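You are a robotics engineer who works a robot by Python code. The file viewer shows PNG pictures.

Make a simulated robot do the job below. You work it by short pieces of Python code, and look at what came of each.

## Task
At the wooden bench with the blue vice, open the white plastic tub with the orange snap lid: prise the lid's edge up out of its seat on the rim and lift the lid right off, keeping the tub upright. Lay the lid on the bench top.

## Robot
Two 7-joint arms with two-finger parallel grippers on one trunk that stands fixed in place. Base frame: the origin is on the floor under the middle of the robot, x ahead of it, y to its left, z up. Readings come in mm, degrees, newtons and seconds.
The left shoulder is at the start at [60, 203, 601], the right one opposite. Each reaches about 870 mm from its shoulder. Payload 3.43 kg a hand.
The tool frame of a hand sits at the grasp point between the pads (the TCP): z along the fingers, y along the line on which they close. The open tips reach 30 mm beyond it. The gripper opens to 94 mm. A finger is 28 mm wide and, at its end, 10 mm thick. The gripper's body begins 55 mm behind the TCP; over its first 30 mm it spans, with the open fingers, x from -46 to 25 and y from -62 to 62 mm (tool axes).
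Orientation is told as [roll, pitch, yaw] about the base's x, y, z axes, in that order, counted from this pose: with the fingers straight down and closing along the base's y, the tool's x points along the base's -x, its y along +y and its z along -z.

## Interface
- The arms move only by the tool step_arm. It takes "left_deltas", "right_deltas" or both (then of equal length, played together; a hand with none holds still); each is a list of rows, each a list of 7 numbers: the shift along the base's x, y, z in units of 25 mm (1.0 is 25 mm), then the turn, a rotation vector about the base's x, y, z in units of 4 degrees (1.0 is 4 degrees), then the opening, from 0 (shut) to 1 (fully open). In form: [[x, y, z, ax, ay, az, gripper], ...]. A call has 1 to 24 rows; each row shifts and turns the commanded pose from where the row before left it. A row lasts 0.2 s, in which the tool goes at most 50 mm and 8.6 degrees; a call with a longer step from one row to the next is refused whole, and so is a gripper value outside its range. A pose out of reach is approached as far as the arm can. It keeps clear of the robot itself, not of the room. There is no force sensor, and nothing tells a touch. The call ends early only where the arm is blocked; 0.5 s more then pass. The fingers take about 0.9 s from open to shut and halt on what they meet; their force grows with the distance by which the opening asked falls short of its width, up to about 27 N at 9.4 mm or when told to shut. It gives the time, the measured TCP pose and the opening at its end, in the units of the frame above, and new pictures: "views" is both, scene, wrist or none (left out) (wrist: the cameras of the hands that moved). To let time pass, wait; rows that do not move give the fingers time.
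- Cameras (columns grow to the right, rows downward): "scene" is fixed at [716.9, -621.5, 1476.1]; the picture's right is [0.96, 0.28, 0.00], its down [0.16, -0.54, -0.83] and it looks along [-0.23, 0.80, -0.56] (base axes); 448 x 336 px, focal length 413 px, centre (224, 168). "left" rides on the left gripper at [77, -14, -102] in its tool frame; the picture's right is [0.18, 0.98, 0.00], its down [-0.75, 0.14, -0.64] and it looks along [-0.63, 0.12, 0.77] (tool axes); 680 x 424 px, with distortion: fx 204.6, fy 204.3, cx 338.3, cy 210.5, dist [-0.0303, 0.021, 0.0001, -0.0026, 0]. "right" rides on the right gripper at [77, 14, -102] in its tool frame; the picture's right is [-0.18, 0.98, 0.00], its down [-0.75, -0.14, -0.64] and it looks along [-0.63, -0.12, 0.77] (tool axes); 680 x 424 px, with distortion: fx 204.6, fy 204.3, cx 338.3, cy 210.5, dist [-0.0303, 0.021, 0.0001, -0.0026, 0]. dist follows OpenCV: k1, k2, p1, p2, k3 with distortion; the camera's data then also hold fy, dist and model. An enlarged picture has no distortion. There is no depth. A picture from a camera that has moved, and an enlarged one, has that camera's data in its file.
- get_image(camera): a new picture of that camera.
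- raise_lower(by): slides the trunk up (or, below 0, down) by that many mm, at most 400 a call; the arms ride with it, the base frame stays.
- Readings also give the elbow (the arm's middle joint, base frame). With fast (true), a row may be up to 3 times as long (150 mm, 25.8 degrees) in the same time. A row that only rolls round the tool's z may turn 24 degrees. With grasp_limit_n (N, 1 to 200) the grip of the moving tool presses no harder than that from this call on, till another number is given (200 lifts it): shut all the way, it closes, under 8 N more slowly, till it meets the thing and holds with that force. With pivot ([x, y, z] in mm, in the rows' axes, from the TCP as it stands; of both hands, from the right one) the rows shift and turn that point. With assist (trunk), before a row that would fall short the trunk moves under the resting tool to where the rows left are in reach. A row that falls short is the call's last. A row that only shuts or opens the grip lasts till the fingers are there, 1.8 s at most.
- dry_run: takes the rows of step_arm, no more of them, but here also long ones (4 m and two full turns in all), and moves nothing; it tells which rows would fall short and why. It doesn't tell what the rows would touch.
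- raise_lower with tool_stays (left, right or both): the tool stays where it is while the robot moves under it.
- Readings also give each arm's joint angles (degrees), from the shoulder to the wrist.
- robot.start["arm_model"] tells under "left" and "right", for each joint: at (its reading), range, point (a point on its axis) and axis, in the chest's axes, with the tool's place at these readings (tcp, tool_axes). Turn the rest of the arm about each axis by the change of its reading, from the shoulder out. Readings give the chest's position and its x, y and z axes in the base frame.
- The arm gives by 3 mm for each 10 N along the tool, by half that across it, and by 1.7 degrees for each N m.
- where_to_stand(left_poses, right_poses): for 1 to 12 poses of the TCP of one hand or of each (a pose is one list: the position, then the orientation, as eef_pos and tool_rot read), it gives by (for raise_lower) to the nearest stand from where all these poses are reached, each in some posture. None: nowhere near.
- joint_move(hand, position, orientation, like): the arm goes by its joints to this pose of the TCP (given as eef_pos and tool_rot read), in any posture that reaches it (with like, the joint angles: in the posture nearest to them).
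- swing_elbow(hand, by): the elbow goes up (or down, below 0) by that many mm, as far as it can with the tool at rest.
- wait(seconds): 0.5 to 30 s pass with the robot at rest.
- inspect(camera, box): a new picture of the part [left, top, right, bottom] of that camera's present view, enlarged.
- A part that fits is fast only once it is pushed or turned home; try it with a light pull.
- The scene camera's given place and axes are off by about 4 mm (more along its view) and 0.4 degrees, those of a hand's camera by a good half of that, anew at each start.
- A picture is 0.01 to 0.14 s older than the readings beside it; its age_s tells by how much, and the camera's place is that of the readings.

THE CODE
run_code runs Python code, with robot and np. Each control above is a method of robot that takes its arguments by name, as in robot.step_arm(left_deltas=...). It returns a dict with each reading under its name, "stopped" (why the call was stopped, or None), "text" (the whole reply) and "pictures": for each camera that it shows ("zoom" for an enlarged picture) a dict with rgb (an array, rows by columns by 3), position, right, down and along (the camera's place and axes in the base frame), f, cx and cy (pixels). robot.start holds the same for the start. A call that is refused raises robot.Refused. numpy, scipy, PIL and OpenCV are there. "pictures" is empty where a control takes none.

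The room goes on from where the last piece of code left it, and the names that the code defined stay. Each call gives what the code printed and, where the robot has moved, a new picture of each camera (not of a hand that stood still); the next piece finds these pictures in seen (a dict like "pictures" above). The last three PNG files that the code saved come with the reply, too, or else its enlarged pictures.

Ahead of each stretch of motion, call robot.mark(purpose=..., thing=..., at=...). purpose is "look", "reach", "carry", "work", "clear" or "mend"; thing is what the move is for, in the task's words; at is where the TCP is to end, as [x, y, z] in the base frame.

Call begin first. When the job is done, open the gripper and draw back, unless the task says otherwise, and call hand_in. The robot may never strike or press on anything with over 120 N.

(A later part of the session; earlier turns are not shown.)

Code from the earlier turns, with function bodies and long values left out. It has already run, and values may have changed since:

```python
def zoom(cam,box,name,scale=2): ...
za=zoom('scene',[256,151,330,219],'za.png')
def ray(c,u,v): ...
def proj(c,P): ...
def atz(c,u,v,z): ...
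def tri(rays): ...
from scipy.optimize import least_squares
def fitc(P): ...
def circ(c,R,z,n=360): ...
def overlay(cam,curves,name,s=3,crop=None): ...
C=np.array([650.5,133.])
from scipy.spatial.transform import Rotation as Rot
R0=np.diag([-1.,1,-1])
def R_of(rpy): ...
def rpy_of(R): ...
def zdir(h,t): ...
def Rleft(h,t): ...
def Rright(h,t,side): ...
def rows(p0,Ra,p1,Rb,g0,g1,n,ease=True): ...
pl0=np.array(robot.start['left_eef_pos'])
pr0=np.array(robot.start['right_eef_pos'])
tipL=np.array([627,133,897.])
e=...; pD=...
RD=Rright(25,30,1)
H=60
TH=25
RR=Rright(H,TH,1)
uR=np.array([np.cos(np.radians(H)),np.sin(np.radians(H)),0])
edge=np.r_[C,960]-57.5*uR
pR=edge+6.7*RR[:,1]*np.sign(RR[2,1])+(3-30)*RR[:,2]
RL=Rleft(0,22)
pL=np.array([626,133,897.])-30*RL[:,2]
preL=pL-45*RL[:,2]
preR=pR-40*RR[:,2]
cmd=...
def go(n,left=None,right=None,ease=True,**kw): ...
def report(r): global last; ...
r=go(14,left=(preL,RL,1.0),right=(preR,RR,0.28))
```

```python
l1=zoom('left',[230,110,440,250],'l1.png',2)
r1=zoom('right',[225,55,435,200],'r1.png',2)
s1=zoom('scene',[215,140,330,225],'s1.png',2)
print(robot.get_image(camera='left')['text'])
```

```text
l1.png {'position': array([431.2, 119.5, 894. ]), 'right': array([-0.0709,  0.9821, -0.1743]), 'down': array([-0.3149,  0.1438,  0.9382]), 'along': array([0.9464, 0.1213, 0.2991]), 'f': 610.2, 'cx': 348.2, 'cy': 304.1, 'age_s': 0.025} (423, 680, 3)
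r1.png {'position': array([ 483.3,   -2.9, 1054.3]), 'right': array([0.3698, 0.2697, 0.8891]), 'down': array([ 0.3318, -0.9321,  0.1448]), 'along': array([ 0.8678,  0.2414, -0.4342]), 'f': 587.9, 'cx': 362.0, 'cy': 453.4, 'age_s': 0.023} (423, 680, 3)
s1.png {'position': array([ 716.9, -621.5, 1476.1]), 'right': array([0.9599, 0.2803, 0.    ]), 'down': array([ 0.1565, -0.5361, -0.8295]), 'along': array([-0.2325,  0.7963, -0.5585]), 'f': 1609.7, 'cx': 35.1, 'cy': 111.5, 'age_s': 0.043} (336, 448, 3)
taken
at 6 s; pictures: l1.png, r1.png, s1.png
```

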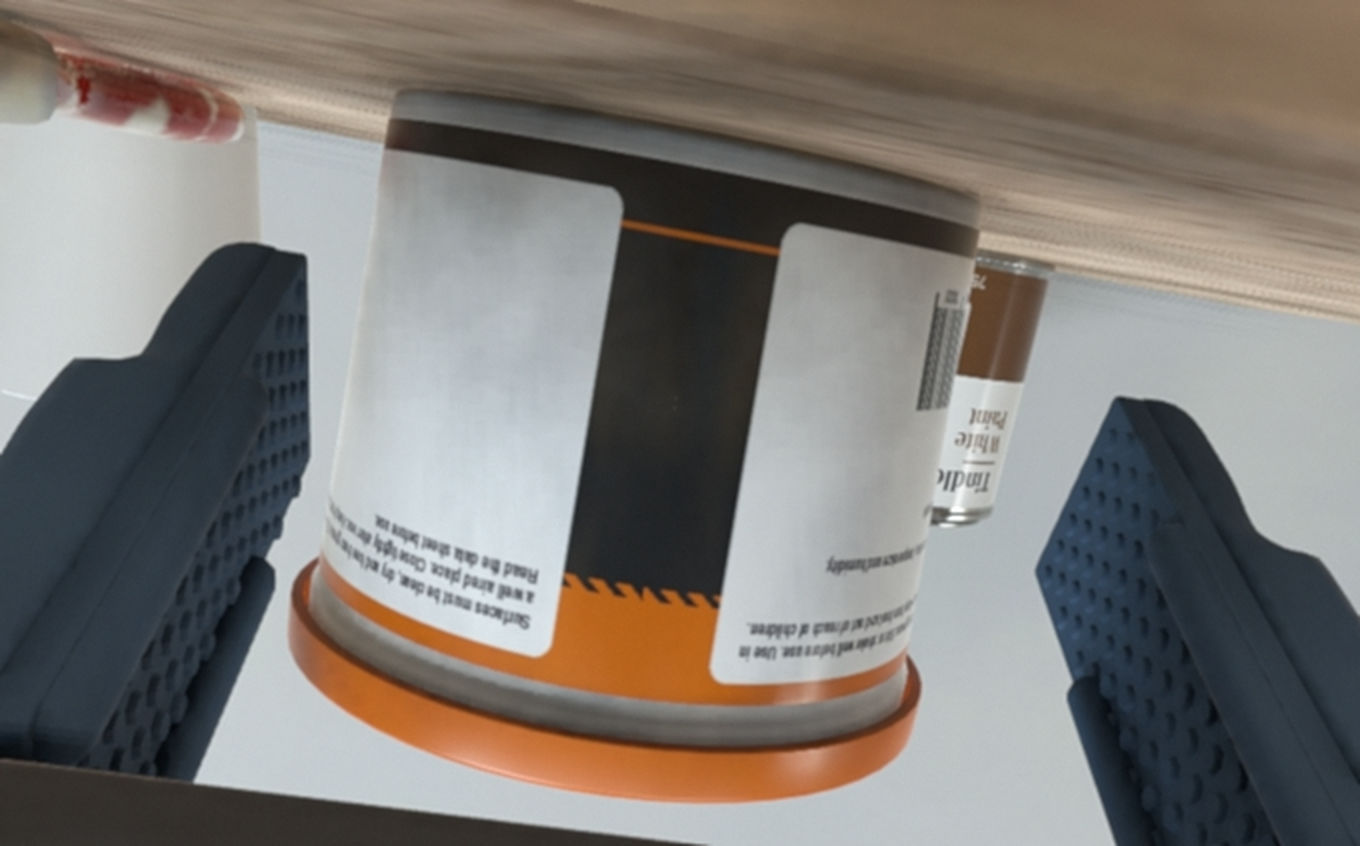

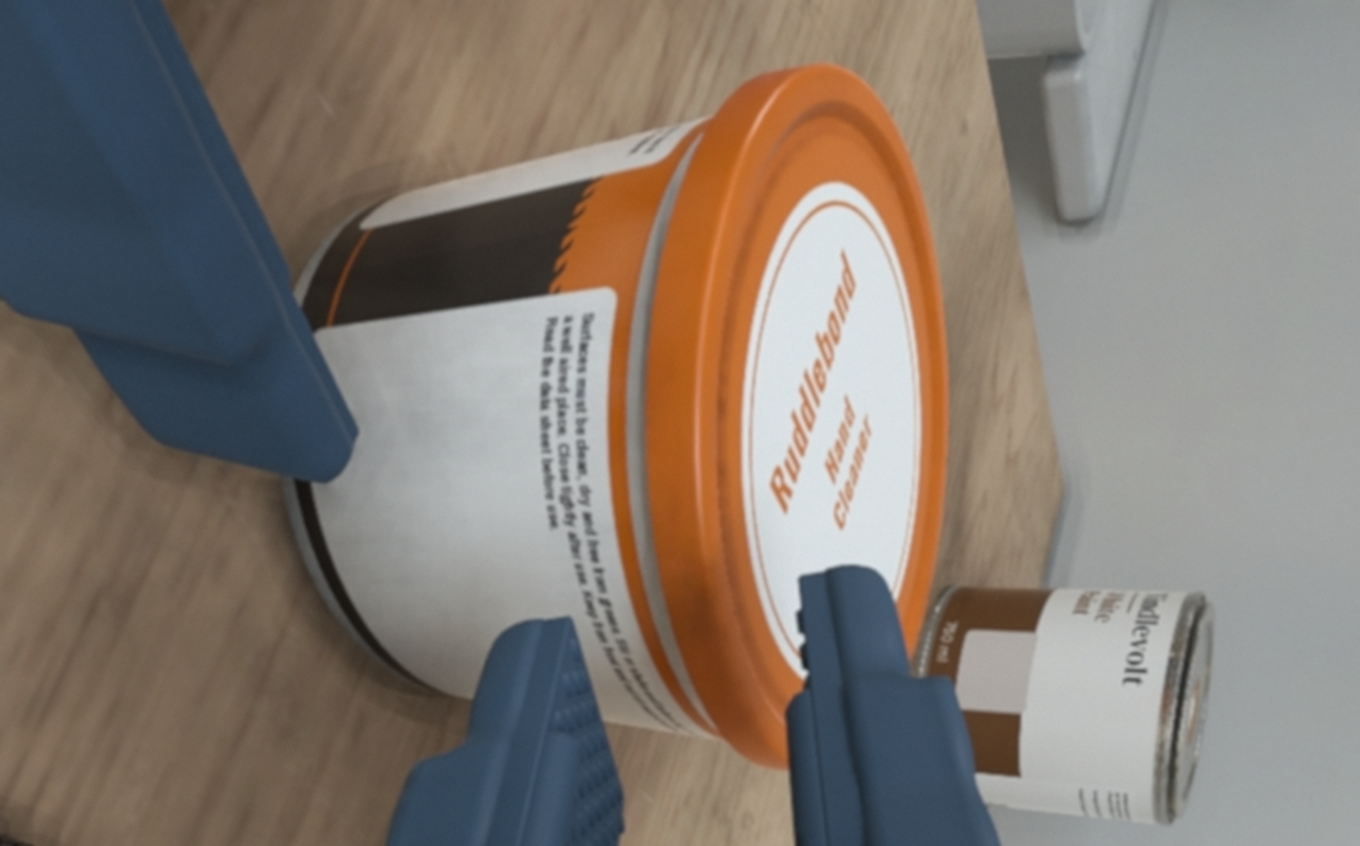

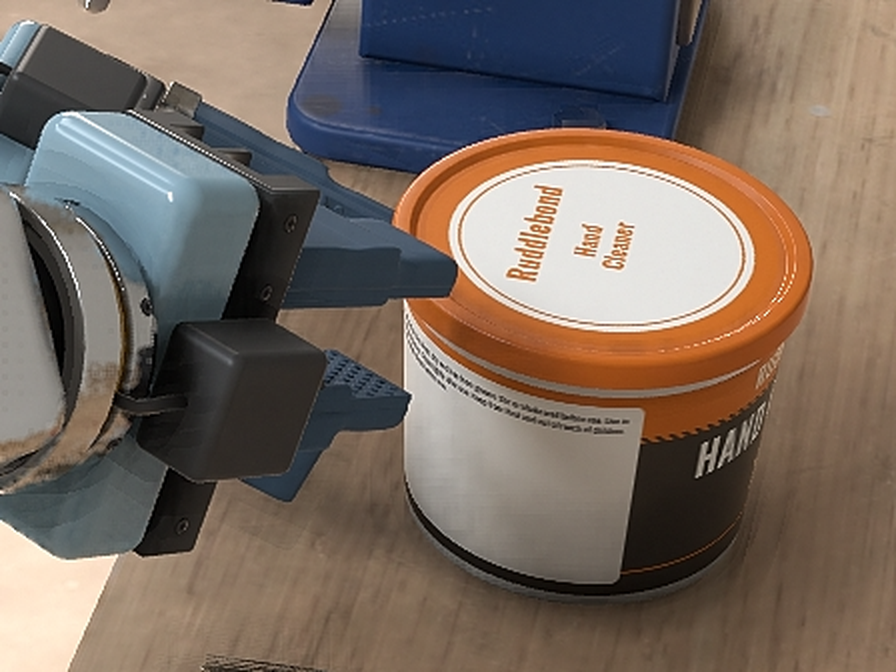

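```python
def tips(h,r=None,w=14,zt=30):
    r=r or last
    p=np.array(r[h+'_eef_pos']);R=R_of(r[h+'_tool_rot']);g=r[h+'_finger_gap']/2
    return {(sx,sy):p+R@np.array([sx*w,sy*g,zt]) for sx in(1,-1) for sy in (1,-1)}
for k,P in tips('left').items(): print('L',k,P.round(1),((proj(l1,P)+.5)*2-.5).round(),'in r1',((proj(r1,P)+.5)*2-.5).round())
for k,P in tips('right').items(): print('R',k,P.round(1),((proj(r1,P)+.5)*2-.5).round(),'in s1',((proj(s1,P)+.5)*2-.5).round())
def T2(items): return tri([ray(c,(u+.5)/2-.5,(v+.5)/2-.5) for c,u,v in items])
print('orange line end',T2([(l1,623,224),(r1,330,326)]))
print('orange line end2',T2([(l1,779,251),(r1,366,232)]))
print('S of Surfaces',T2([(l1,524,620),(r1,588,318)]))
print('R of Ruddle',T2([(r1,787,512),(s1,533,281)]))
print('d of Ruddle',T2([(r1,846,251),(s1,540,187)]))
m=[(circ(C,49,879),(0,255,0)),(circ(C,57.5,970.5),(0,255,255)),(circ(C,57.5,960),(0,0,255)),(circ(C,54,960),(0,255,0))]
overlay(l1,m,'o1.png',2);overlay(r1,m+[(circ(C,42.3,970),(255,0,255))],'o2.png',2)
```

```text
L (1, 1) [575.9 179.3 902.1] [[1089.  364.]] in r1 [[404. -88.]]
L (1, -1) [576.5  85.4 902.3] [[291. 224.]] in r1 [[187. 394.]]
L (-1, 1) [586.4 179.4 928.1] [[1008.  547.]] in r1 [[569. -55.]]
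L (-1, -1) [586.9  85.5 928.3] [[296. 436.]] in r1 [[371. 438.]]
R (1, 1) [596.2  70.1 996.3] [[807. 582.]] in s1 [[367. 255.]]
R (1, -1) [590.7  60.5 972.7] [[596. 619.]] in s1 [[335. 345.]]
R (-1, 1) [620.5  56.1 996.3] [[837. 775.]] in s1 [[448. 300.]]
R (-1, -1) [614.9  46.5 972.7] [[648. 804.]] in s1 [[414. 391.]]
orange line end (array([598.85596336, 120.60915799, 895.0886484 ]), [np.float64(1.899725125958894), np.float64(1.899725125958973)])
orange line end2 (array([598.46100491, 141.04515296, 894.52477126]), [np.float64(2.428547120507056), np.float64(2.4285471205070572)])
S of Surfaces (array([596.42793098, 115.23588618, 950.32364727]), [np.float64(1.862882541802153), np.float64(1.8628825418021733)])
R of Ruddle (array([635.6972802 , 109.10492861, 969.08923944]), [np.float64(0.4162888535404268), np.float64(0.41628885354035733)])
d of Ruddle (array([629.73281878, 157.62953213, 968.50140571]), [np.float64(0.2095554575576623), np.float64(0.20955545755773508)])
at 6 s; pictures: o1.png, o2.png
```

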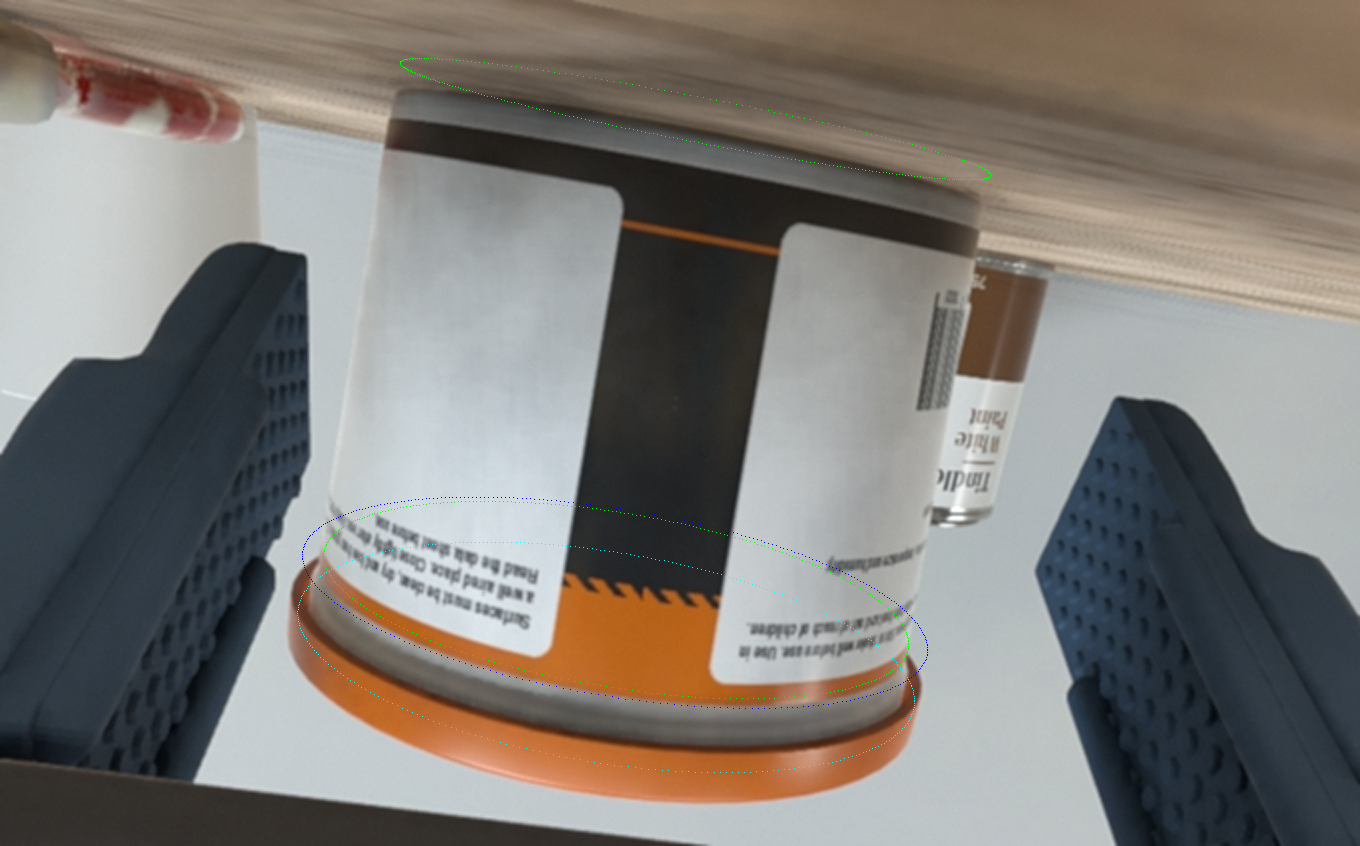

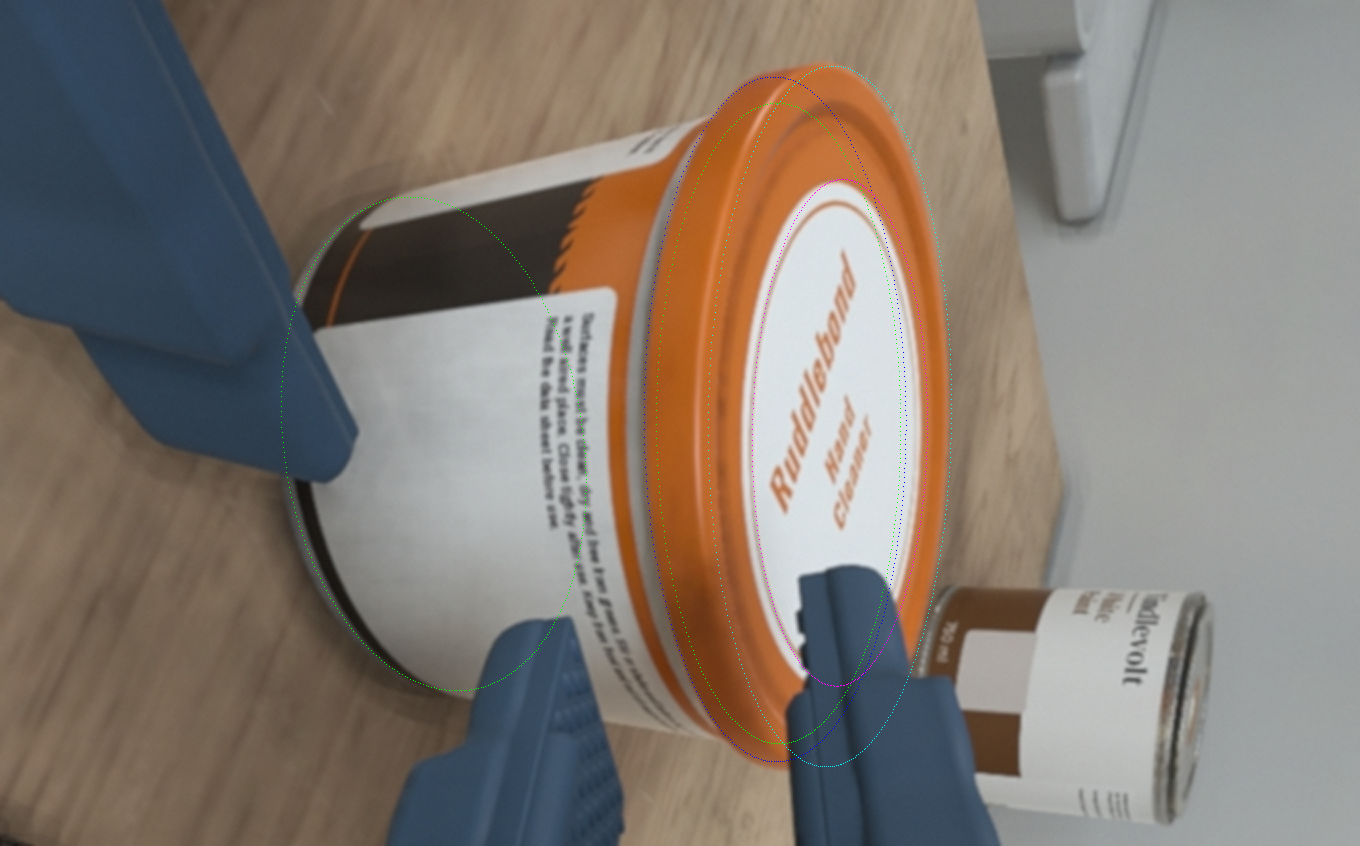

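```python
from scipy.ndimage import map_coordinates, gaussian_filter
def adj(c,d):
    # d: shift(3) and turn(3, deg) in camera axes
    A=np.c_[c['right'],c['down'],c['along']]
    B=A@Rot.from_rotvec(d[3:6],degrees=True).as_matrix()
    o=dict(c);o['position']=np.array(c['position'])+A@d[:3];o['right'],o['down'],o['along']=B.T
    return o
def arc(Cc,R,z,cam,a0,a1,n=25):
    b=np.arctan2(cam['position'][1]-Cc[1],cam['position'][0]-Cc[0])
    a=b+np.radians(np.linspace(a0,a1,n));return np.c_[Cc[0]+R*np.cos(a),Cc[1]+R*np.sin(a),np.full(n,z)]
def sil(Cc,Ra,za_,Rb_,zb_,cam,side,f0,f1,n=15):
    o=np.array(cam['position']);D=np.hypot(*(o[:2]-Cc));b=np.arctan2(o[1]-Cc[1],o[0]-Cc[0])
    Ro=Ra+(Rb_-Ra)*(o[2]-za_)/(zb_-za_)
    a=b+side*np.arccos(Ro/D);f=np.linspace(f0,f1,n);R=Ra+(Rb_-Ra)*f
    return np.c_[Cc[0]+R*np.cos(a),Cc[1]+R*np.sin(a),za_+(zb_-za_)*f]
names=['cx','cy','z0','Rb','Rt','Rl','h1','h2','Rl2','Rw','hw']
def curves(x,cam,kind):
    cx,cy,z0,Rb,Rt,Rl,h1,h2,Rl2,Rw,hw=x[:11];Cc=np.array([cx,cy])
    if kind=='left':
        return [arc(Cc,Rl2,z0+h2,cam,-55,55),arc(Cc,Rl,z0+h1,cam,-60,60),arc(Cc,Rl,z0+h1,cam,72,88,6),arc(Cc,Rl,z0+h1,cam,-72,-88,6),
                sil(Cc,Rb,z0,Rt,z0+h1,cam,1,.15,.9),sil(Cc,Rb,z0,Rt,z0+h1,cam,-1,.15,.9),arc(Cc,Rb-.5,z0,cam,-50,50)]
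    if kind=='right':
        return [arc(Cc,Rl,z0+h1,cam,-40,45),arc(Cc,Rl2,z0+h2,cam,150,260),sil(Cc,Rb,z0,Rt,z0+h1,cam,-1,.15,.8),sil(Cc,Rb,z0,Rt,z0+h1,cam,1,.55,.8,6),arc(Cc,Rb-.5,z0,cam,15,55,10),arc(Cc,Rw,z0+hw,cam,-200,40,40),arc(Cc,Rl,z0+h1,cam,58,72,5),arc(Cc,Rl,z0+h1,cam,-55,-70,5)]
    if kind=='scene':
        return [arc(Cc,Rl,z0+h1,cam,-50,50),arc(Cc,Rl2,z0+h2,cam,100,260),sil(Cc,Rb,z0,Rt,z0+h1,cam,1,.1,.8),sil(Cc,Rb,z0,Rt,z0+h1,cam,-1,.15,.8),arc(Cc,Rb-.5,z0,cam,-50,50),arc(Cc,Rw,z0+hw,cam,0,350,40)]
def normals(q):
    t=np.gradient(q,axis=0);t/=np.linalg.norm(t,axis=1)[:,None];return np.c_[-t[:,1],t[:,0]]
def search(cam,q,nr,w):
    im=cam['rgb'].astype(float);s=np.arange(-w,w+.01,.25);out=[]
    for p,n in zip(q,nr):
        t=np.array([n[1],-n[0]])
        prof=np.mean([np.stack([map_coordinates(im[...,k],[p[1]+s*n[1]+j*t[1],p[0]+s*n[0]+j*t[0]],order=1,mode='nearest') for k in range(3)],1) for j in(-1,0,1)],0)
        g=np.linalg.norm(np.gradient(gaussian_filter(prof,(2,0)),axis=0),axis=1)
        out.append(p+n*s[np.argmax(g)])
    return np.array(out)
cams={'left':l1,'right':r1,'scene':za}
x=np.r_[650,133,879,49,54,57.7,81,92,56.8,42.3,90, 0,0,0,0,0,0, 0,0,0,0,0,0, 0,0,0,0,0,0, 13.5,30,1.]
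x[11:14]=[1,-3.5,0]; x[14:17]=[.3,0,0]
r_pre=last
fobs=[('left','left',(1,1),(1117,398)),('left','left',(-1,1),(1036,572)),('left','left',(1,-1),(305,255)),('left','left',(-1,-1),(311,457)),
      ('right','right',(1,-1),(571,617)),('right','right',(-1,-1),(624,795)),('right','right',(1,1),(799,577)),('right','left',(-1,-1),(358,433)),('s1','right',(-1,-1),(411,397)),('s1','right',(-1,1),(452,296))]
ci={'left':11,'right':17,'scene':23,'s1':23}
def fres(x):
    out=[]
    for cn,h,(sx,sy),uv in fobs:
        c=adj({'left':l1,'right':r1,'s1':s1}[cn],x[ci[cn]:ci[cn]+6])
        P=np.array(r_pre[h+'_eef_pos'])+R_of(r_pre[h+'_tool_rot'])@np.array([sx*x[29],sy*(r_pre[h+'_finger_gap']/2+x[31]),x[30]])
        out+=list((proj(c,P)[0]-((np.array(uv)+.5)/2-.5))/(0.7 if cn==h else 4))
    return np.array(out)
for it,w in enumerate((5,4,3,2.5)):
    obs={}
    for k,c in cams.items():
        ca=adj(c,x[ci[k]:ci[k]+6]);obs[k]=[]
        for P in curves(x,ca,k):
            q=proj(ca,P);nr=normals(q);obs[k].append((search(c,q,nr,w),nr))
    def res(x):
        out=[]
        for k,c in cams.items():
            ca=adj(c,x[ci[k]:ci[k]+6])
            for P,(o,nr) in zip(curves(x,ca,k),obs[k]): out+=list(((proj(ca,P)-o)*nr).sum(1)/1.0)
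        return np.r_[out,fres(x),x[11:14]/2.5,x[14:17]/.4,x[17:20]/2.5,x[20:23]/.4,x[23:26]/4,x[26:29]/.4,(x[29]-14)/1,(x[30]-30)/.5,(x[8]-x[5]+.8)/.5]
    x=least_squares(res,x,loss='soft_l1').x
print(dict(zip(names,x.round(2))),x[11:29].reshape(3,6).round(2),x[29:].round(2),fres(x).round(1),np.median(np.abs(res(x))))
for k,c in cams.items():
    ca=adj(c,x[ci[k]:ci[k]+6]);overlay(ca,[(np.vstack([np.linspace(P[i],P[i+1],5) for i in range(len(P)-1)]),(0,255,0)) for P in curves(x,ca,k)],'f_%s.png'%k,2)
```

```text
{'cx': np.float64(649.28), 'cy': np.float64(130.15), 'z0': np.float64(880.47), 'Rb': np.float64(48.83), 'Rt': np.float64(54.47), 'Rl': np.float64(58.18), 'h1': np.float64(83.46), 'h2': np.float64(91.95), 'Rl2': np.float64(57.52), 'Rw': np.float64(42.03), 'hw': np.float64(91.02)} [[ -4.39  -2.31  -1.11   0.15   0.62   0.04]
 [  3.15   0.58  -4.66  -0.65  -0.31  -0.3 ]
 [ -0.02 -19.67  -1.48  -1.23  -0.12  -0.07]] [13.61 29.05  1.31] [ 0.5 -0.3 -0.1 -0.4 -0.1 -0.3 -2.7  0.7  1.2 -0.2  0.3 -2.2 -0.2  0.5
  0.2 -0.   0.5  0.5  0.1  0.7] 0.4088455902711564
at 6 s; pictures: f_left.png, f_right.png, f_scene.png
```

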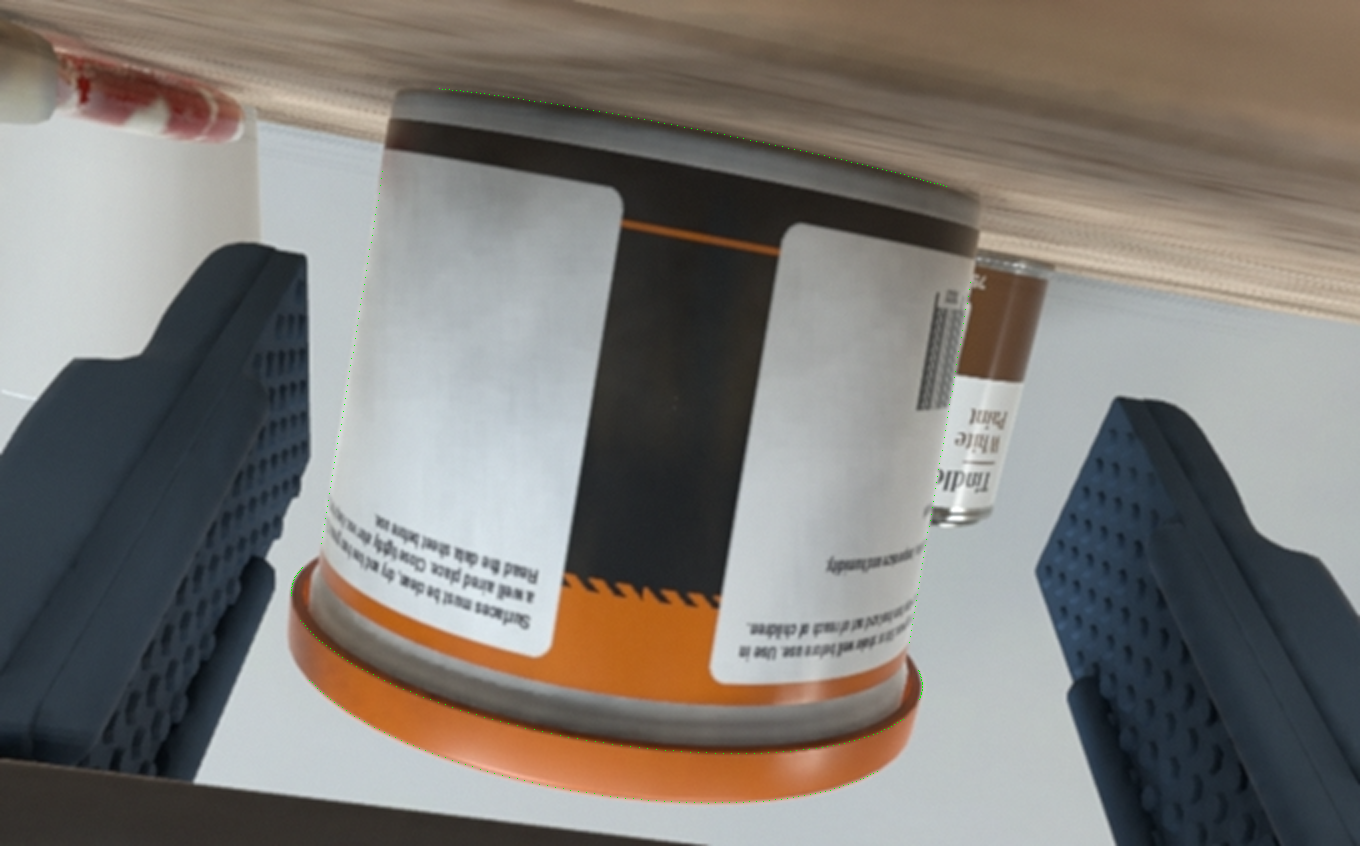

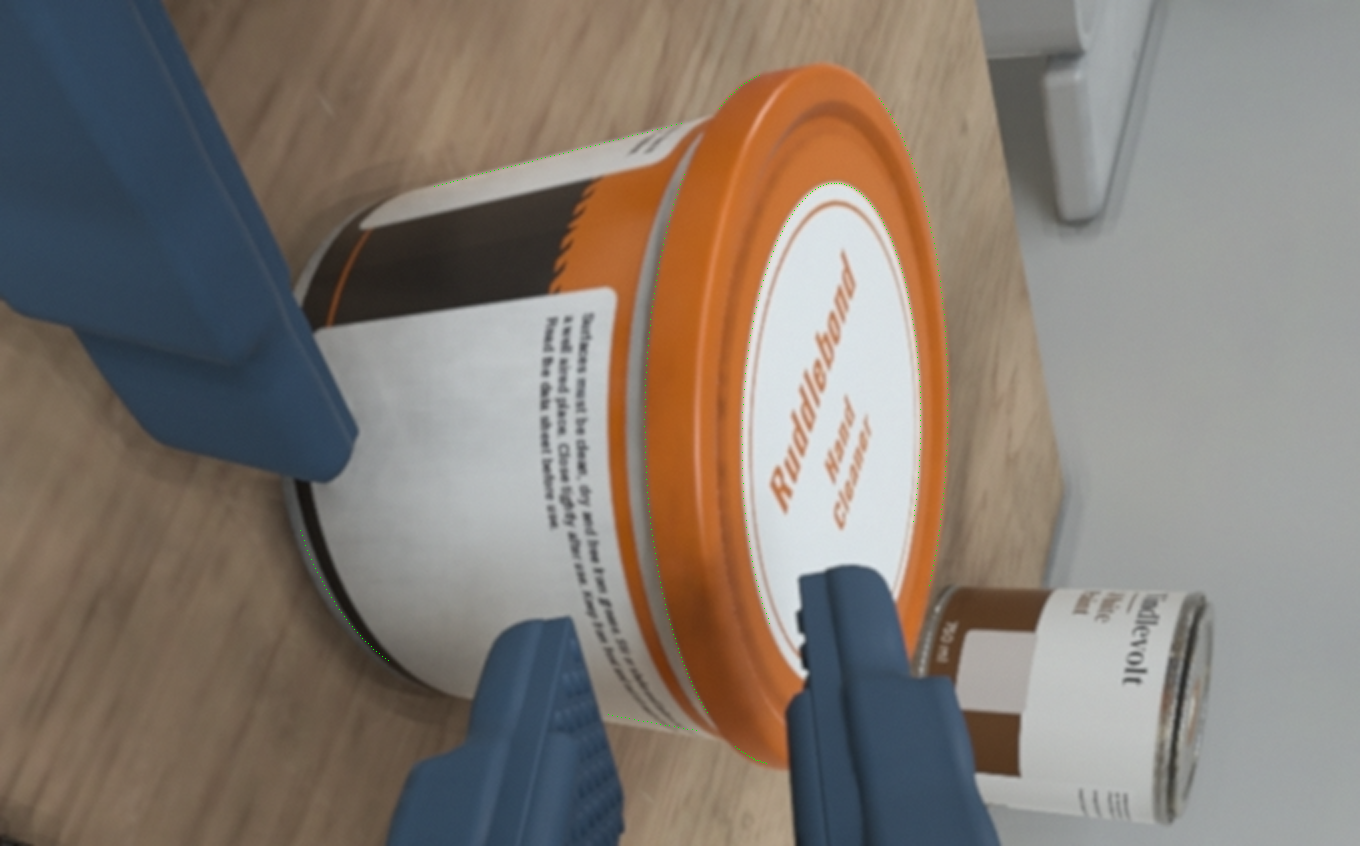

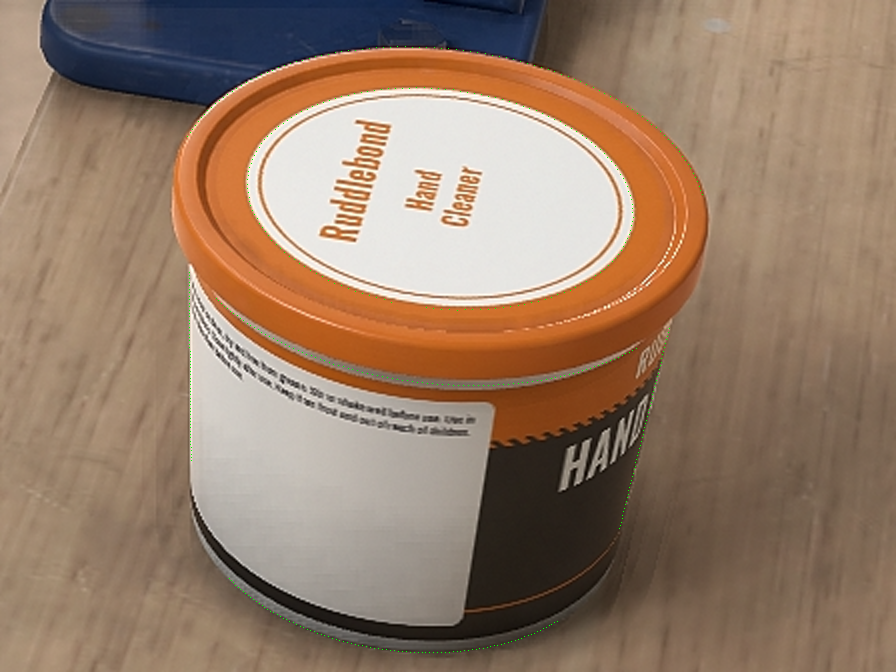

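```python
_curves=curves
def curves(x,cam,kind):
    L=_curves(x,cam,kind)
    if kind=='right': L.pop(4)
    if kind=='scene': L.pop(4)
    return L
def rob(r): return np.sign(r)*np.sqrt(2*(np.sqrt(1+r*r)-1))
x=np.r_[x[:32],np.zeros(6)]
hi={'left':32,'right':35}
def camx(c,k,x):
    o=adj(c,x[ci[k]:ci[k]+6])
    if k in hi: o['position']=o['position']+x[hi[k]:hi[k]+3]
    return o
def fres(x):
    out=[]
    for cn,h,(sx,sy),uv in fobs:
        c=camx({'left':l1,'right':r1,'s1':s1}[cn],cn,x)
        P=np.array(r_pre[h+'_eef_pos'])+x[hi[h]:hi[h]+3]+R_of(r_pre[h+'_tool_rot'])@np.array([sx*x[29],sy*(r_pre[h+'_finger_gap']/2+x[31]),x[30]])
        out+=list((proj(c,P)[0]-((np.array(uv)+.5)/2-.5))/(1.0 if cn==h else 2))
    return np.array(out)
for it,w in enumerate((3,2.5,2.5)):
    obs={}
    for k,c in cams.items():
        ca=camx(c,k,x);obs[k]=[]
        for P in curves(x,ca,k):
            q=proj(ca,P);nr=normals(q);obs[k].append((search(c,q,nr,w),nr))
    def res(x):
        out=[]
        for k,c in cams.items():
            ca=camx(c,k,x)
            for P,(o,nr) in zip(curves(x,ca,k),obs[k]): out+=list(((proj(ca,P)-o)*nr).sum(1))
        return np.r_[rob(np.array(out))*.6,rob(fres(x)),x[11:14]/2.3,x[14:17]/.25,x[17:20]/2.3,x[20:23]/.25,x[23:26]/4,x[26:29]/.4,(x[29]-14)/1,(x[30]-30)/.5,(x[8]-x[5]+.8)/.5,x[32:38]/1.2]
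    x=least_squares(res,x).x
print(dict(zip(names,x.round(2).tolist())),x[11:29].reshape(3,6).round(2),x[29:].round(2),fres(x).round(1),np.median(np.abs(res(x))))
X=x.copy()
for h in hi: print(h,'tub base centre in this hand\'s readings',(x[:3]-x[hi[h]:hi[h]+3]).round(1))
```

```text
{'cx': 649.75, 'cy': 129.92, 'z0': 880.32, 'Rb': 48.91, 'Rt': 54.19, 'Rl': 57.88, 'h1': 83.41, 'h2': 91.93, 'Rl2': 57.27, 'Rw': 42.09, 'hw': 90.75} [[-2.55 -2.77 -0.46  0.16 -0.02 -0.12]
 [ 2.23  0.56 -0.55 -0.18 -0.03 -0.06]
 [-0.05 -2.94  1.21 -0.24 -0.07 -0.18]] [13.55 29.91  1.14  0.23  0.49  0.12 -0.16 -0.72 -0.28] [-0.1 -0.  -0.  -0.3  0.4  0.1 -0.9 -0.   0.  -0.1 -0.1  0.3  0.2 -0.2
  0.1 -0.5  0.8 -0.3 -0.1  0.1] 0.13492594624670545
left tub base centre in this hand's readings [649.5 129.4 880.2]
right tub base centre in this hand's readings [649.9 130.6 880.6]
at 6 s; pictures: none, as the robot has not moved
```

```python
def meas(h): return np.array(last[h+'_eef_pos']),R_of(last[h+'_tool_rot'])
def sync(h):
    p,R=meas(h);cmd[h][0]=p;cmd[h][1]=R
sync('left');sync('right')
pL=np.array([628,129.4,897.5])-30*RL[:,2]
robot.mark(purpose='reach',thing='white plastic tub',at=[float(v) for v in pL])
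rw=rows(cmd['left'][0],cmd['left'][1],pL,RL,1,1,6)+[[0]*6+[1.0]]+[[0]*6+[g] for g in (.95,.90,.86,.86)]
r=robot.step_arm(left_deltas=[[float(v) for v in q] for q in rw]);cmd['left']=[pL,RL,.86];report(r)
l2=zoom('left',[215,100,455,255],'l2.png',2)
r2=zoom('right',[225,55,435,200],'r2.png',2)
s2=zoom('scene',[235,145,330,220],'s2.png',2)
```

```text
t 8.4 stopped None chest [1.4, 0.5, 689.3]
left [601.7, 128.8, 908.5] [1.0, -67.7, -1.2] gap 80.4 err [ 1.5 -0.6 -0.2] [ 0.38  0.3  -0.27] q [-31.9, 7.3, -6.6, 103.8, -83.3, 30.6, 74.3] elbow [132.8, 283.9, 1018.2]
right [592.0, 34.8, 997.4] [64.8, 0.0, -30.0] gap 26.1 err [0.  0.  0.1] [0. 0. 0.] q [-20.0, 23.1, 8.5, 65.7, 21.2, 48.7, 42.7] elbow [216.5, -246.7, 996.2]
l2.png {'position': array([477.2, 118.6, 877.2]), 'right': array([-0.0627,  0.9843, -0.1646]), 'down': array([-0.306,  0.138,  0.942]), 'along': array([0.95  , 0.1094, 0.2925]), 'f': 550.7, 'cx': 347.0, 'cy': 302.0, 'age_s': 0.016} (423, 680, 3)
r2.png {'position': array([ 483.3,   -3. , 1054.3]), 'right': array([0.3697, 0.2697, 0.8891]), 'down': array([ 0.3318, -0.9321,  0.1448]), 'along': array([ 0.8679,  0.2415, -0.4341]), 'f': 587.9, 'cx': 362.0, 'cy': 453.4, 'age_s': 0.046} (423, 680, 3)
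s2.png {'position': array([ 716.9, -621.5, 1476.1]), 'right': array([0.9599, 0.2803, 0.    ]), 'down': array([ 0.1565, -0.5361, -0.8295]), 'along': array([-0.2325,  0.7963, -0.5585]), 'f': 1851.1, 'cx': -38.1, 'cy': 103.0, 'age_s': 0.034} (336, 448, 3)
at 8 s; pictures: scene, left, l2.png, r2.png, s2.png
```

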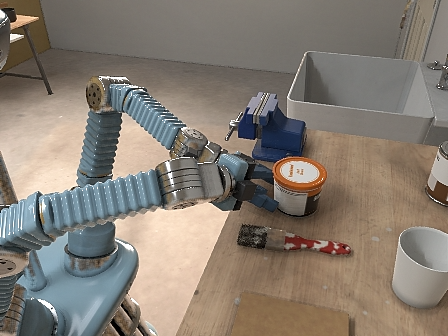

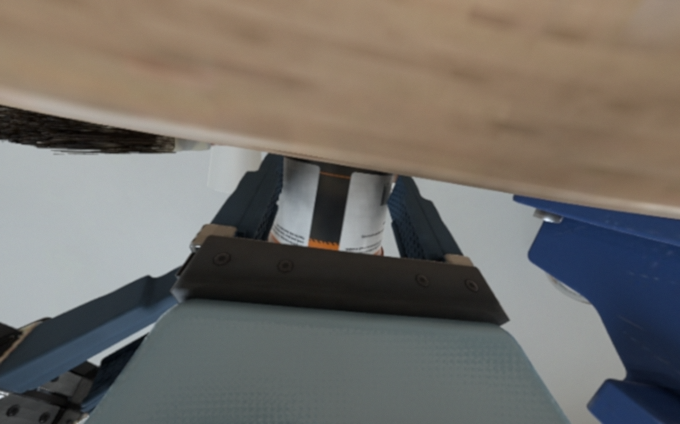

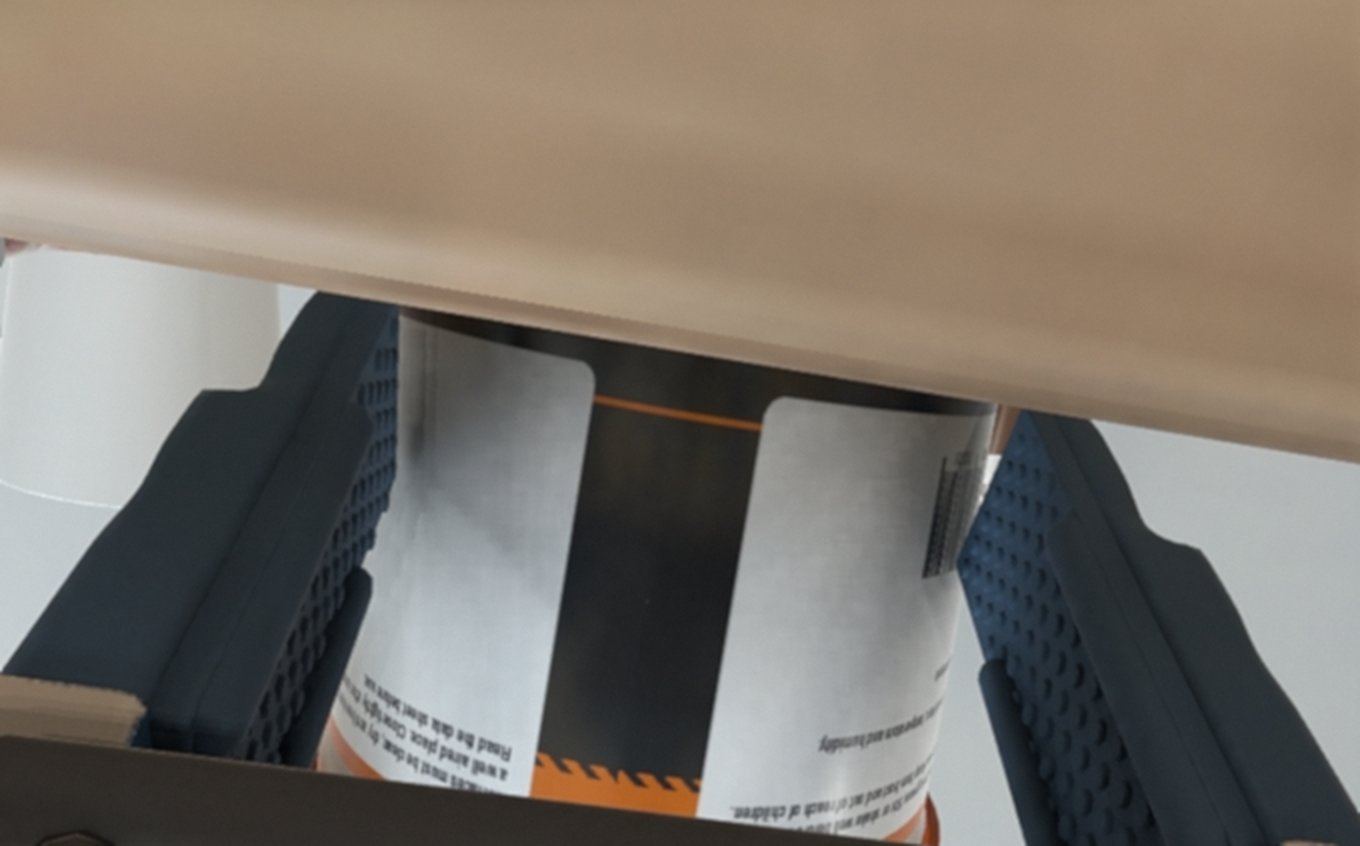

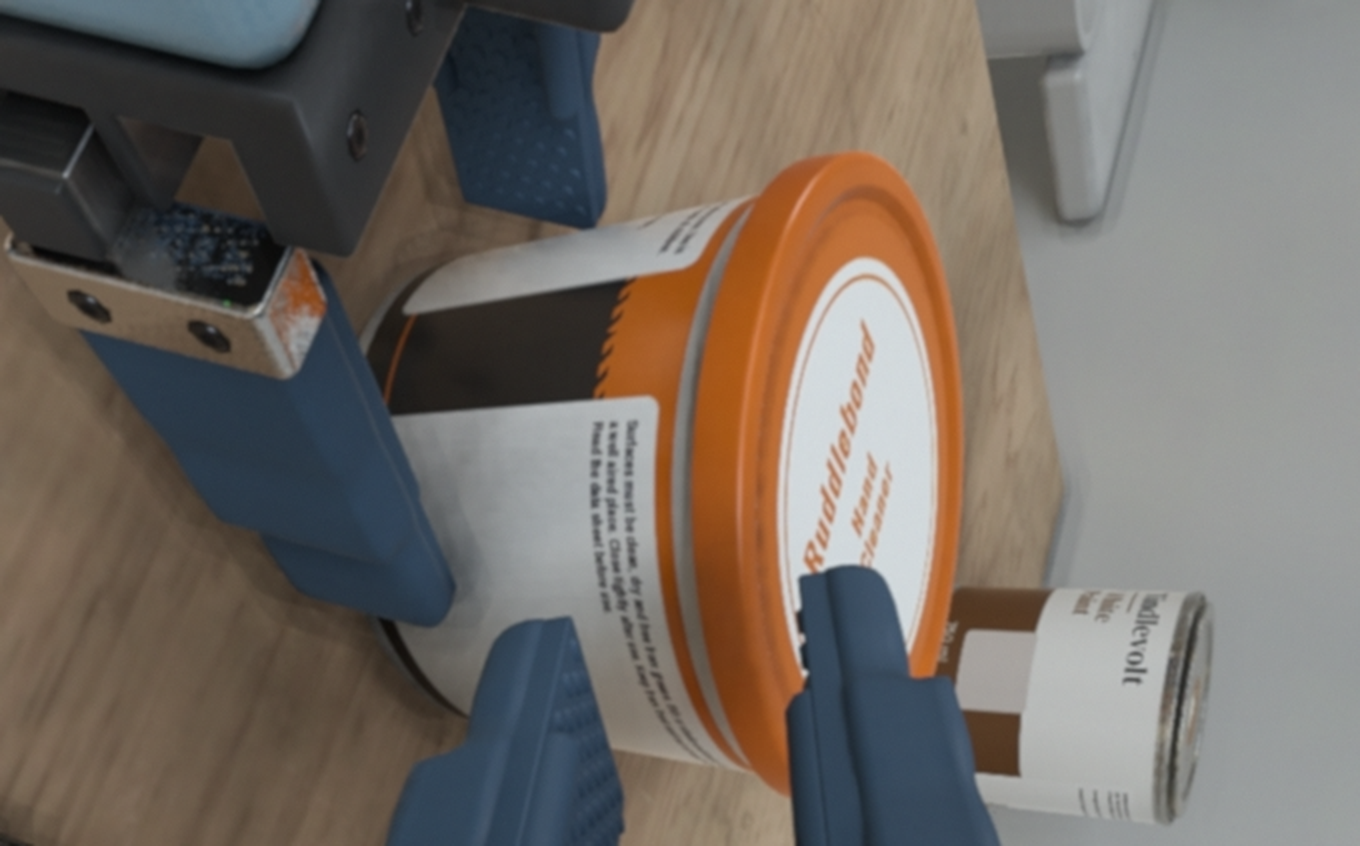

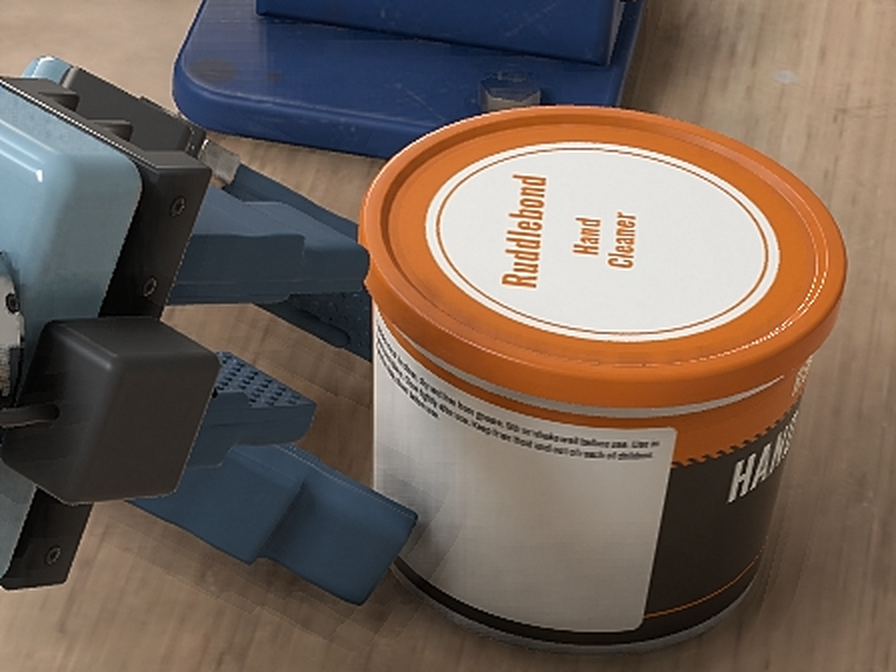

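```python
def fit_tub(cams,c0,sel=None,ws=(10,5,3,2.5),show=None,tilt=False):
    p=np.array(c0,float)
    def cur(p,ca,k):
        xx=X.copy();xx[0:3]=p[:3]
        L=_curves(xx,ca,k)
        return [L[i] for i in sel[k]]
    for w in ws:
        obs={}
        for k,c in cams.items():
            ca=camx(c,k,X);obs[k]=[]
            for P in cur(p,ca,k):
                q=proj(ca,P);nr=normals(q);obs[k].append((search(c,q,nr,w),nr))
        def res(p):
            out=[]
            for k,c in cams.items():
                ca=camx(c,k,X)
                for P,(o,nr) in zip(cur(p,ca,k),obs[k]): out+=list(((proj(ca,P)-o)*nr).sum(1))
            return np.r_[rob(np.array(out)),(p[2]-X[2])/1.0]
        p=least_squares(res,p).x
    if show:
        for k,c in cams.items():
            ca=camx(c,k,X);overlay(ca,[(np.vstack([np.linspace(P[i],P[i+1],5) for i in range(len(P)-1)]),(0,255,0)) for P in cur(p,ca,k)],show+'_%s.png'%k,2)
    return p,np.median(np.abs(res(p)))
p2,e2=fit_tub({'right':r2,'scene':s2},[666,128,880.3],sel={'right':[0,1,2,7],'scene':[0,1,2,5]},show='g')
print(p2,e2)
for k,P in tips('left',w=13.6).items():
    P=P+X[32:35];h=P[2]-X[2];print(k,P.round(1),'r',np.hypot(*(P[:2]-p2[:2])).round(1),'wall',(X[3]+(X[4]-X[3])*h/X[6]).round(1))
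```

```text
[665.8408689  130.64040027 880.30509901] 0.19300361368658459
(1, 1) [624.7 169.5 884.9] r 56.6 wall 49.2
(1, -1) [624.3  89.1 884.4] r 58.7 wall 49.2
(-1, 1) [635.  169.3 910.1] r 49.4 wall 50.8
(-1, -1) [634.7  88.9 909.6] r 52.1 wall 50.8
at 8 s; pictures: g_right.png, g_scene.png
```

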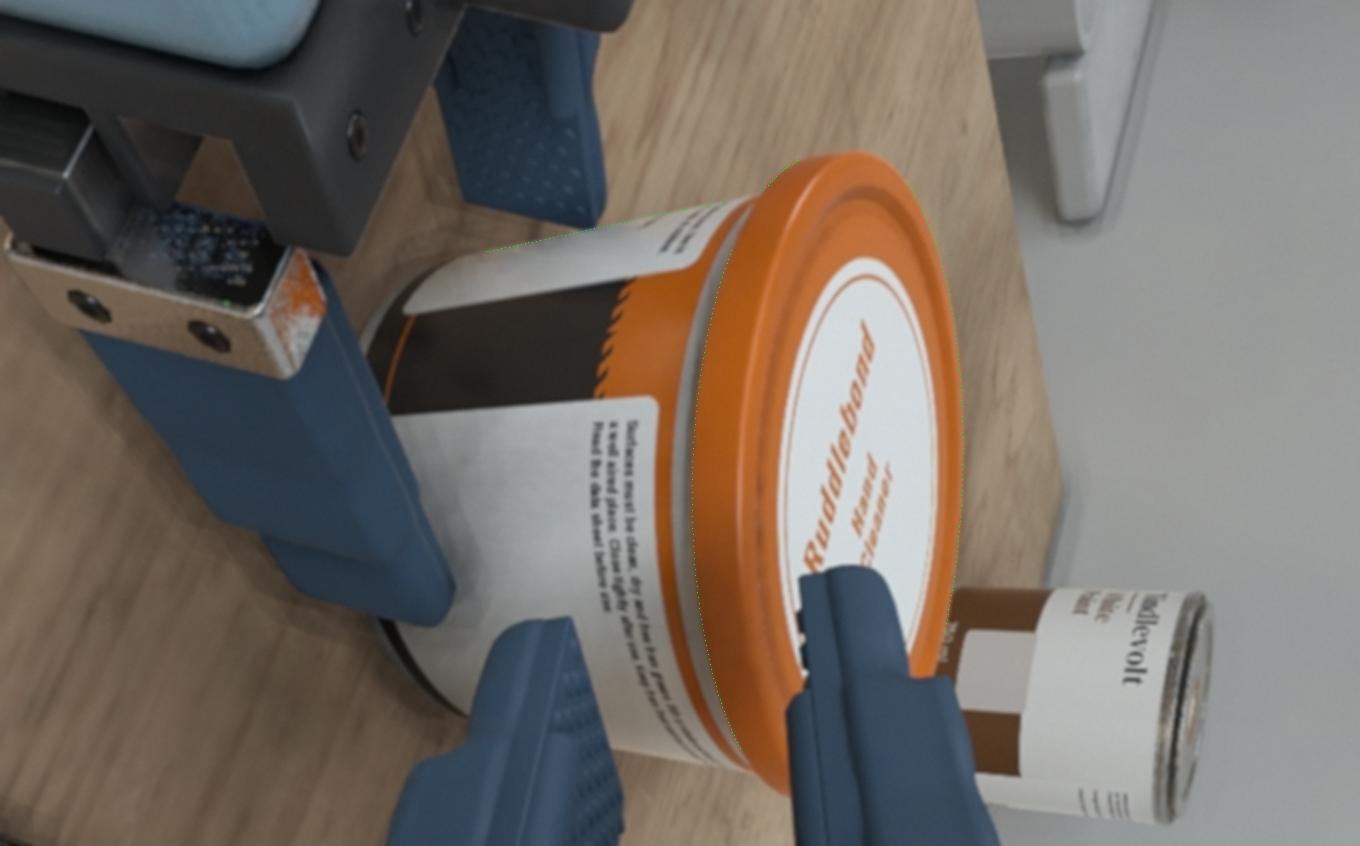

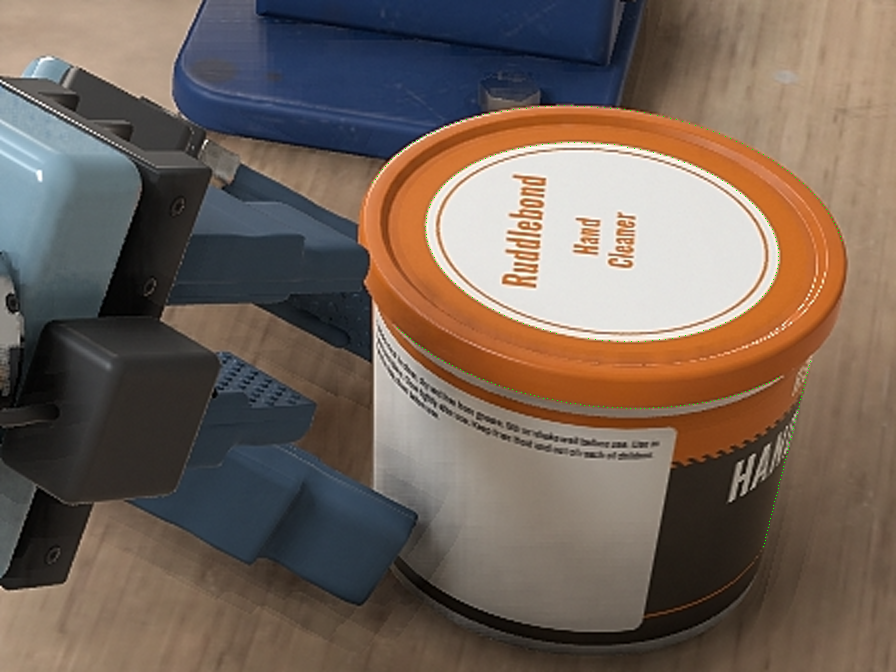

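```python
from scipy.interpolate import CubicSpline, PchipInterpolator
def path(start,keys,n):
    # start=(p,R,g); keys=[(t,p,R,g)...] t in (0,1]
    p0,Ra,g0=start
    T=[0]+[k[0] for k in keys]
    V=np.array([np.r_[p0,0,0,0]]+[np.r_[k[1],Rot.from_matrix(k[2]@Ra.T).as_rotvec()] for k in keys])
    cs=CubicSpline(T,V,bc_type='natural');gs=PchipInterpolator(T,[g0]+[k[3] for k in keys])
    t=np.linspace(0,1,n+1);s=0.55*t+0.45*(3*t**2-2*t**3)
    W=cs(s);Rs=[Rot.from_rotvec(w[3:]).as_matrix()@Ra for w in W];G=np.clip(gs(s),0,1)
    rw=[[float(v) for v in np.r_[(W[i+1,:3]-W[i,:3])/25,Rot.from_matrix(Rs[i+1]@Rs[i].T).as_rotvec(degrees=True)/4,G[i+1]]] for i in range(n)]
    return rw,[(W[i,:3],Rs[i],G[i]) for i in range(n+1)]
Ct=np.array([665.8,130.6])
def rollz(R,a): return R@Rot.from_euler('z',a,degrees=True).as_matrix()
RP=rollz(Rleft(-3,40),-7)
print('y axis',RP[:,1])
cornerL=np.array([14,10,30.])
press=np.r_[Ct+44*uR[:2],971.0]
pP=press-RP@cornerL
def tk(t,tip,R,g): return (t,np.array(tip,float)-30*R[:,2],R,g)
sync('left')
keys=[tk(.27,[593,136,937],Rleft(0,28),.58),tk(.52,[595,146,986],rollz(Rleft(-1,35),-2),.2),tk(.77,[645,154,1003],rollz(Rleft(-2,39),-5),0),(1,pP+[0,0,9],RP,0)]
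rw,ps=path(cmd['left'],keys,14)
for p,R,g in ps:
    pts=np.array([p+R@[a,sy*(g*47+b),c] for a in(-14,14) for sy in(1,-1) for b in(0,10) for c in(30,10,-20)])
    rr=np.hypot(*(pts[:,:2]-Ct).T);zz=pts[:,2]
    rad=np.where(zz>960,58,48.9+.0635*(zz-880))
    cl=np.maximum(rr-rad,zz-973.2)
    print(p.round(),round(g,2),'clear',cl.min().round(1),'minz',zz.min().round(),'cam',(p+R@[77,-14,-102]).round())
print(robot.dry_run(left_deltas=rw)['text'])
```

```text
y axis [-0.0262829   0.9952857  -0.09335733]
[602. 129. 908.] 0.86 clear -1.5 minz 884.0 cam [478. 116. 876.]
[595. 130. 915.] 0.82 clear 2.4 minz 890.0 cam [470. 116. 884.]
[586. 131. 923.] 0.77 clear 7.3 minz 898.0 cam [461. 118. 895.]
[577. 133. 933.] 0.7 clear 11.6 minz 907.0 cam [451. 119. 908.]
[568. 135. 946.] 0.61 clear 15.6 minz 920.0 cam [442. 121. 925.]
[563. 138. 963.] 0.5 clear 13.4 minz 936.0 cam [436. 124. 947.]
[562. 142. 982.] 0.35 clear 12.7 minz 954.0 cam [435. 128. 971.]
[ 568.  146. 1000.] 0.22 clear 20.6 minz 971.0 cam [440. 131. 994.]
[ 581.  149. 1012.] 0.13 clear 11.0 minz 983.0 cam [ 453.  134. 1012.]
[ 599.  152. 1020.] 0.04 clear 16.2 minz 989.0 cam [ 471.  136. 1022.]
[ 618.  154. 1022.] 0.0 clear 18.3 minz 992.0 cam [ 490.  138. 1027.]
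[ 636.  157. 1021.] 0.0 clear 16.9 minz 990.0 cam [ 508.  140. 1027.]
[ 651.  158. 1018.] 0.0 clear 13.7 minz 987.0 cam [ 524.  142. 1025.]
[ 664.  160. 1014.] 0.0 clear 10.0 minz 983.0 cam [ 537.  143. 1022.]
[ 674.  161. 1011.] 0.0 clear 6.8 minz 980.0 cam [ 547.  145. 1019.]
every row is in reach
at 8 s; pictures: scene
```

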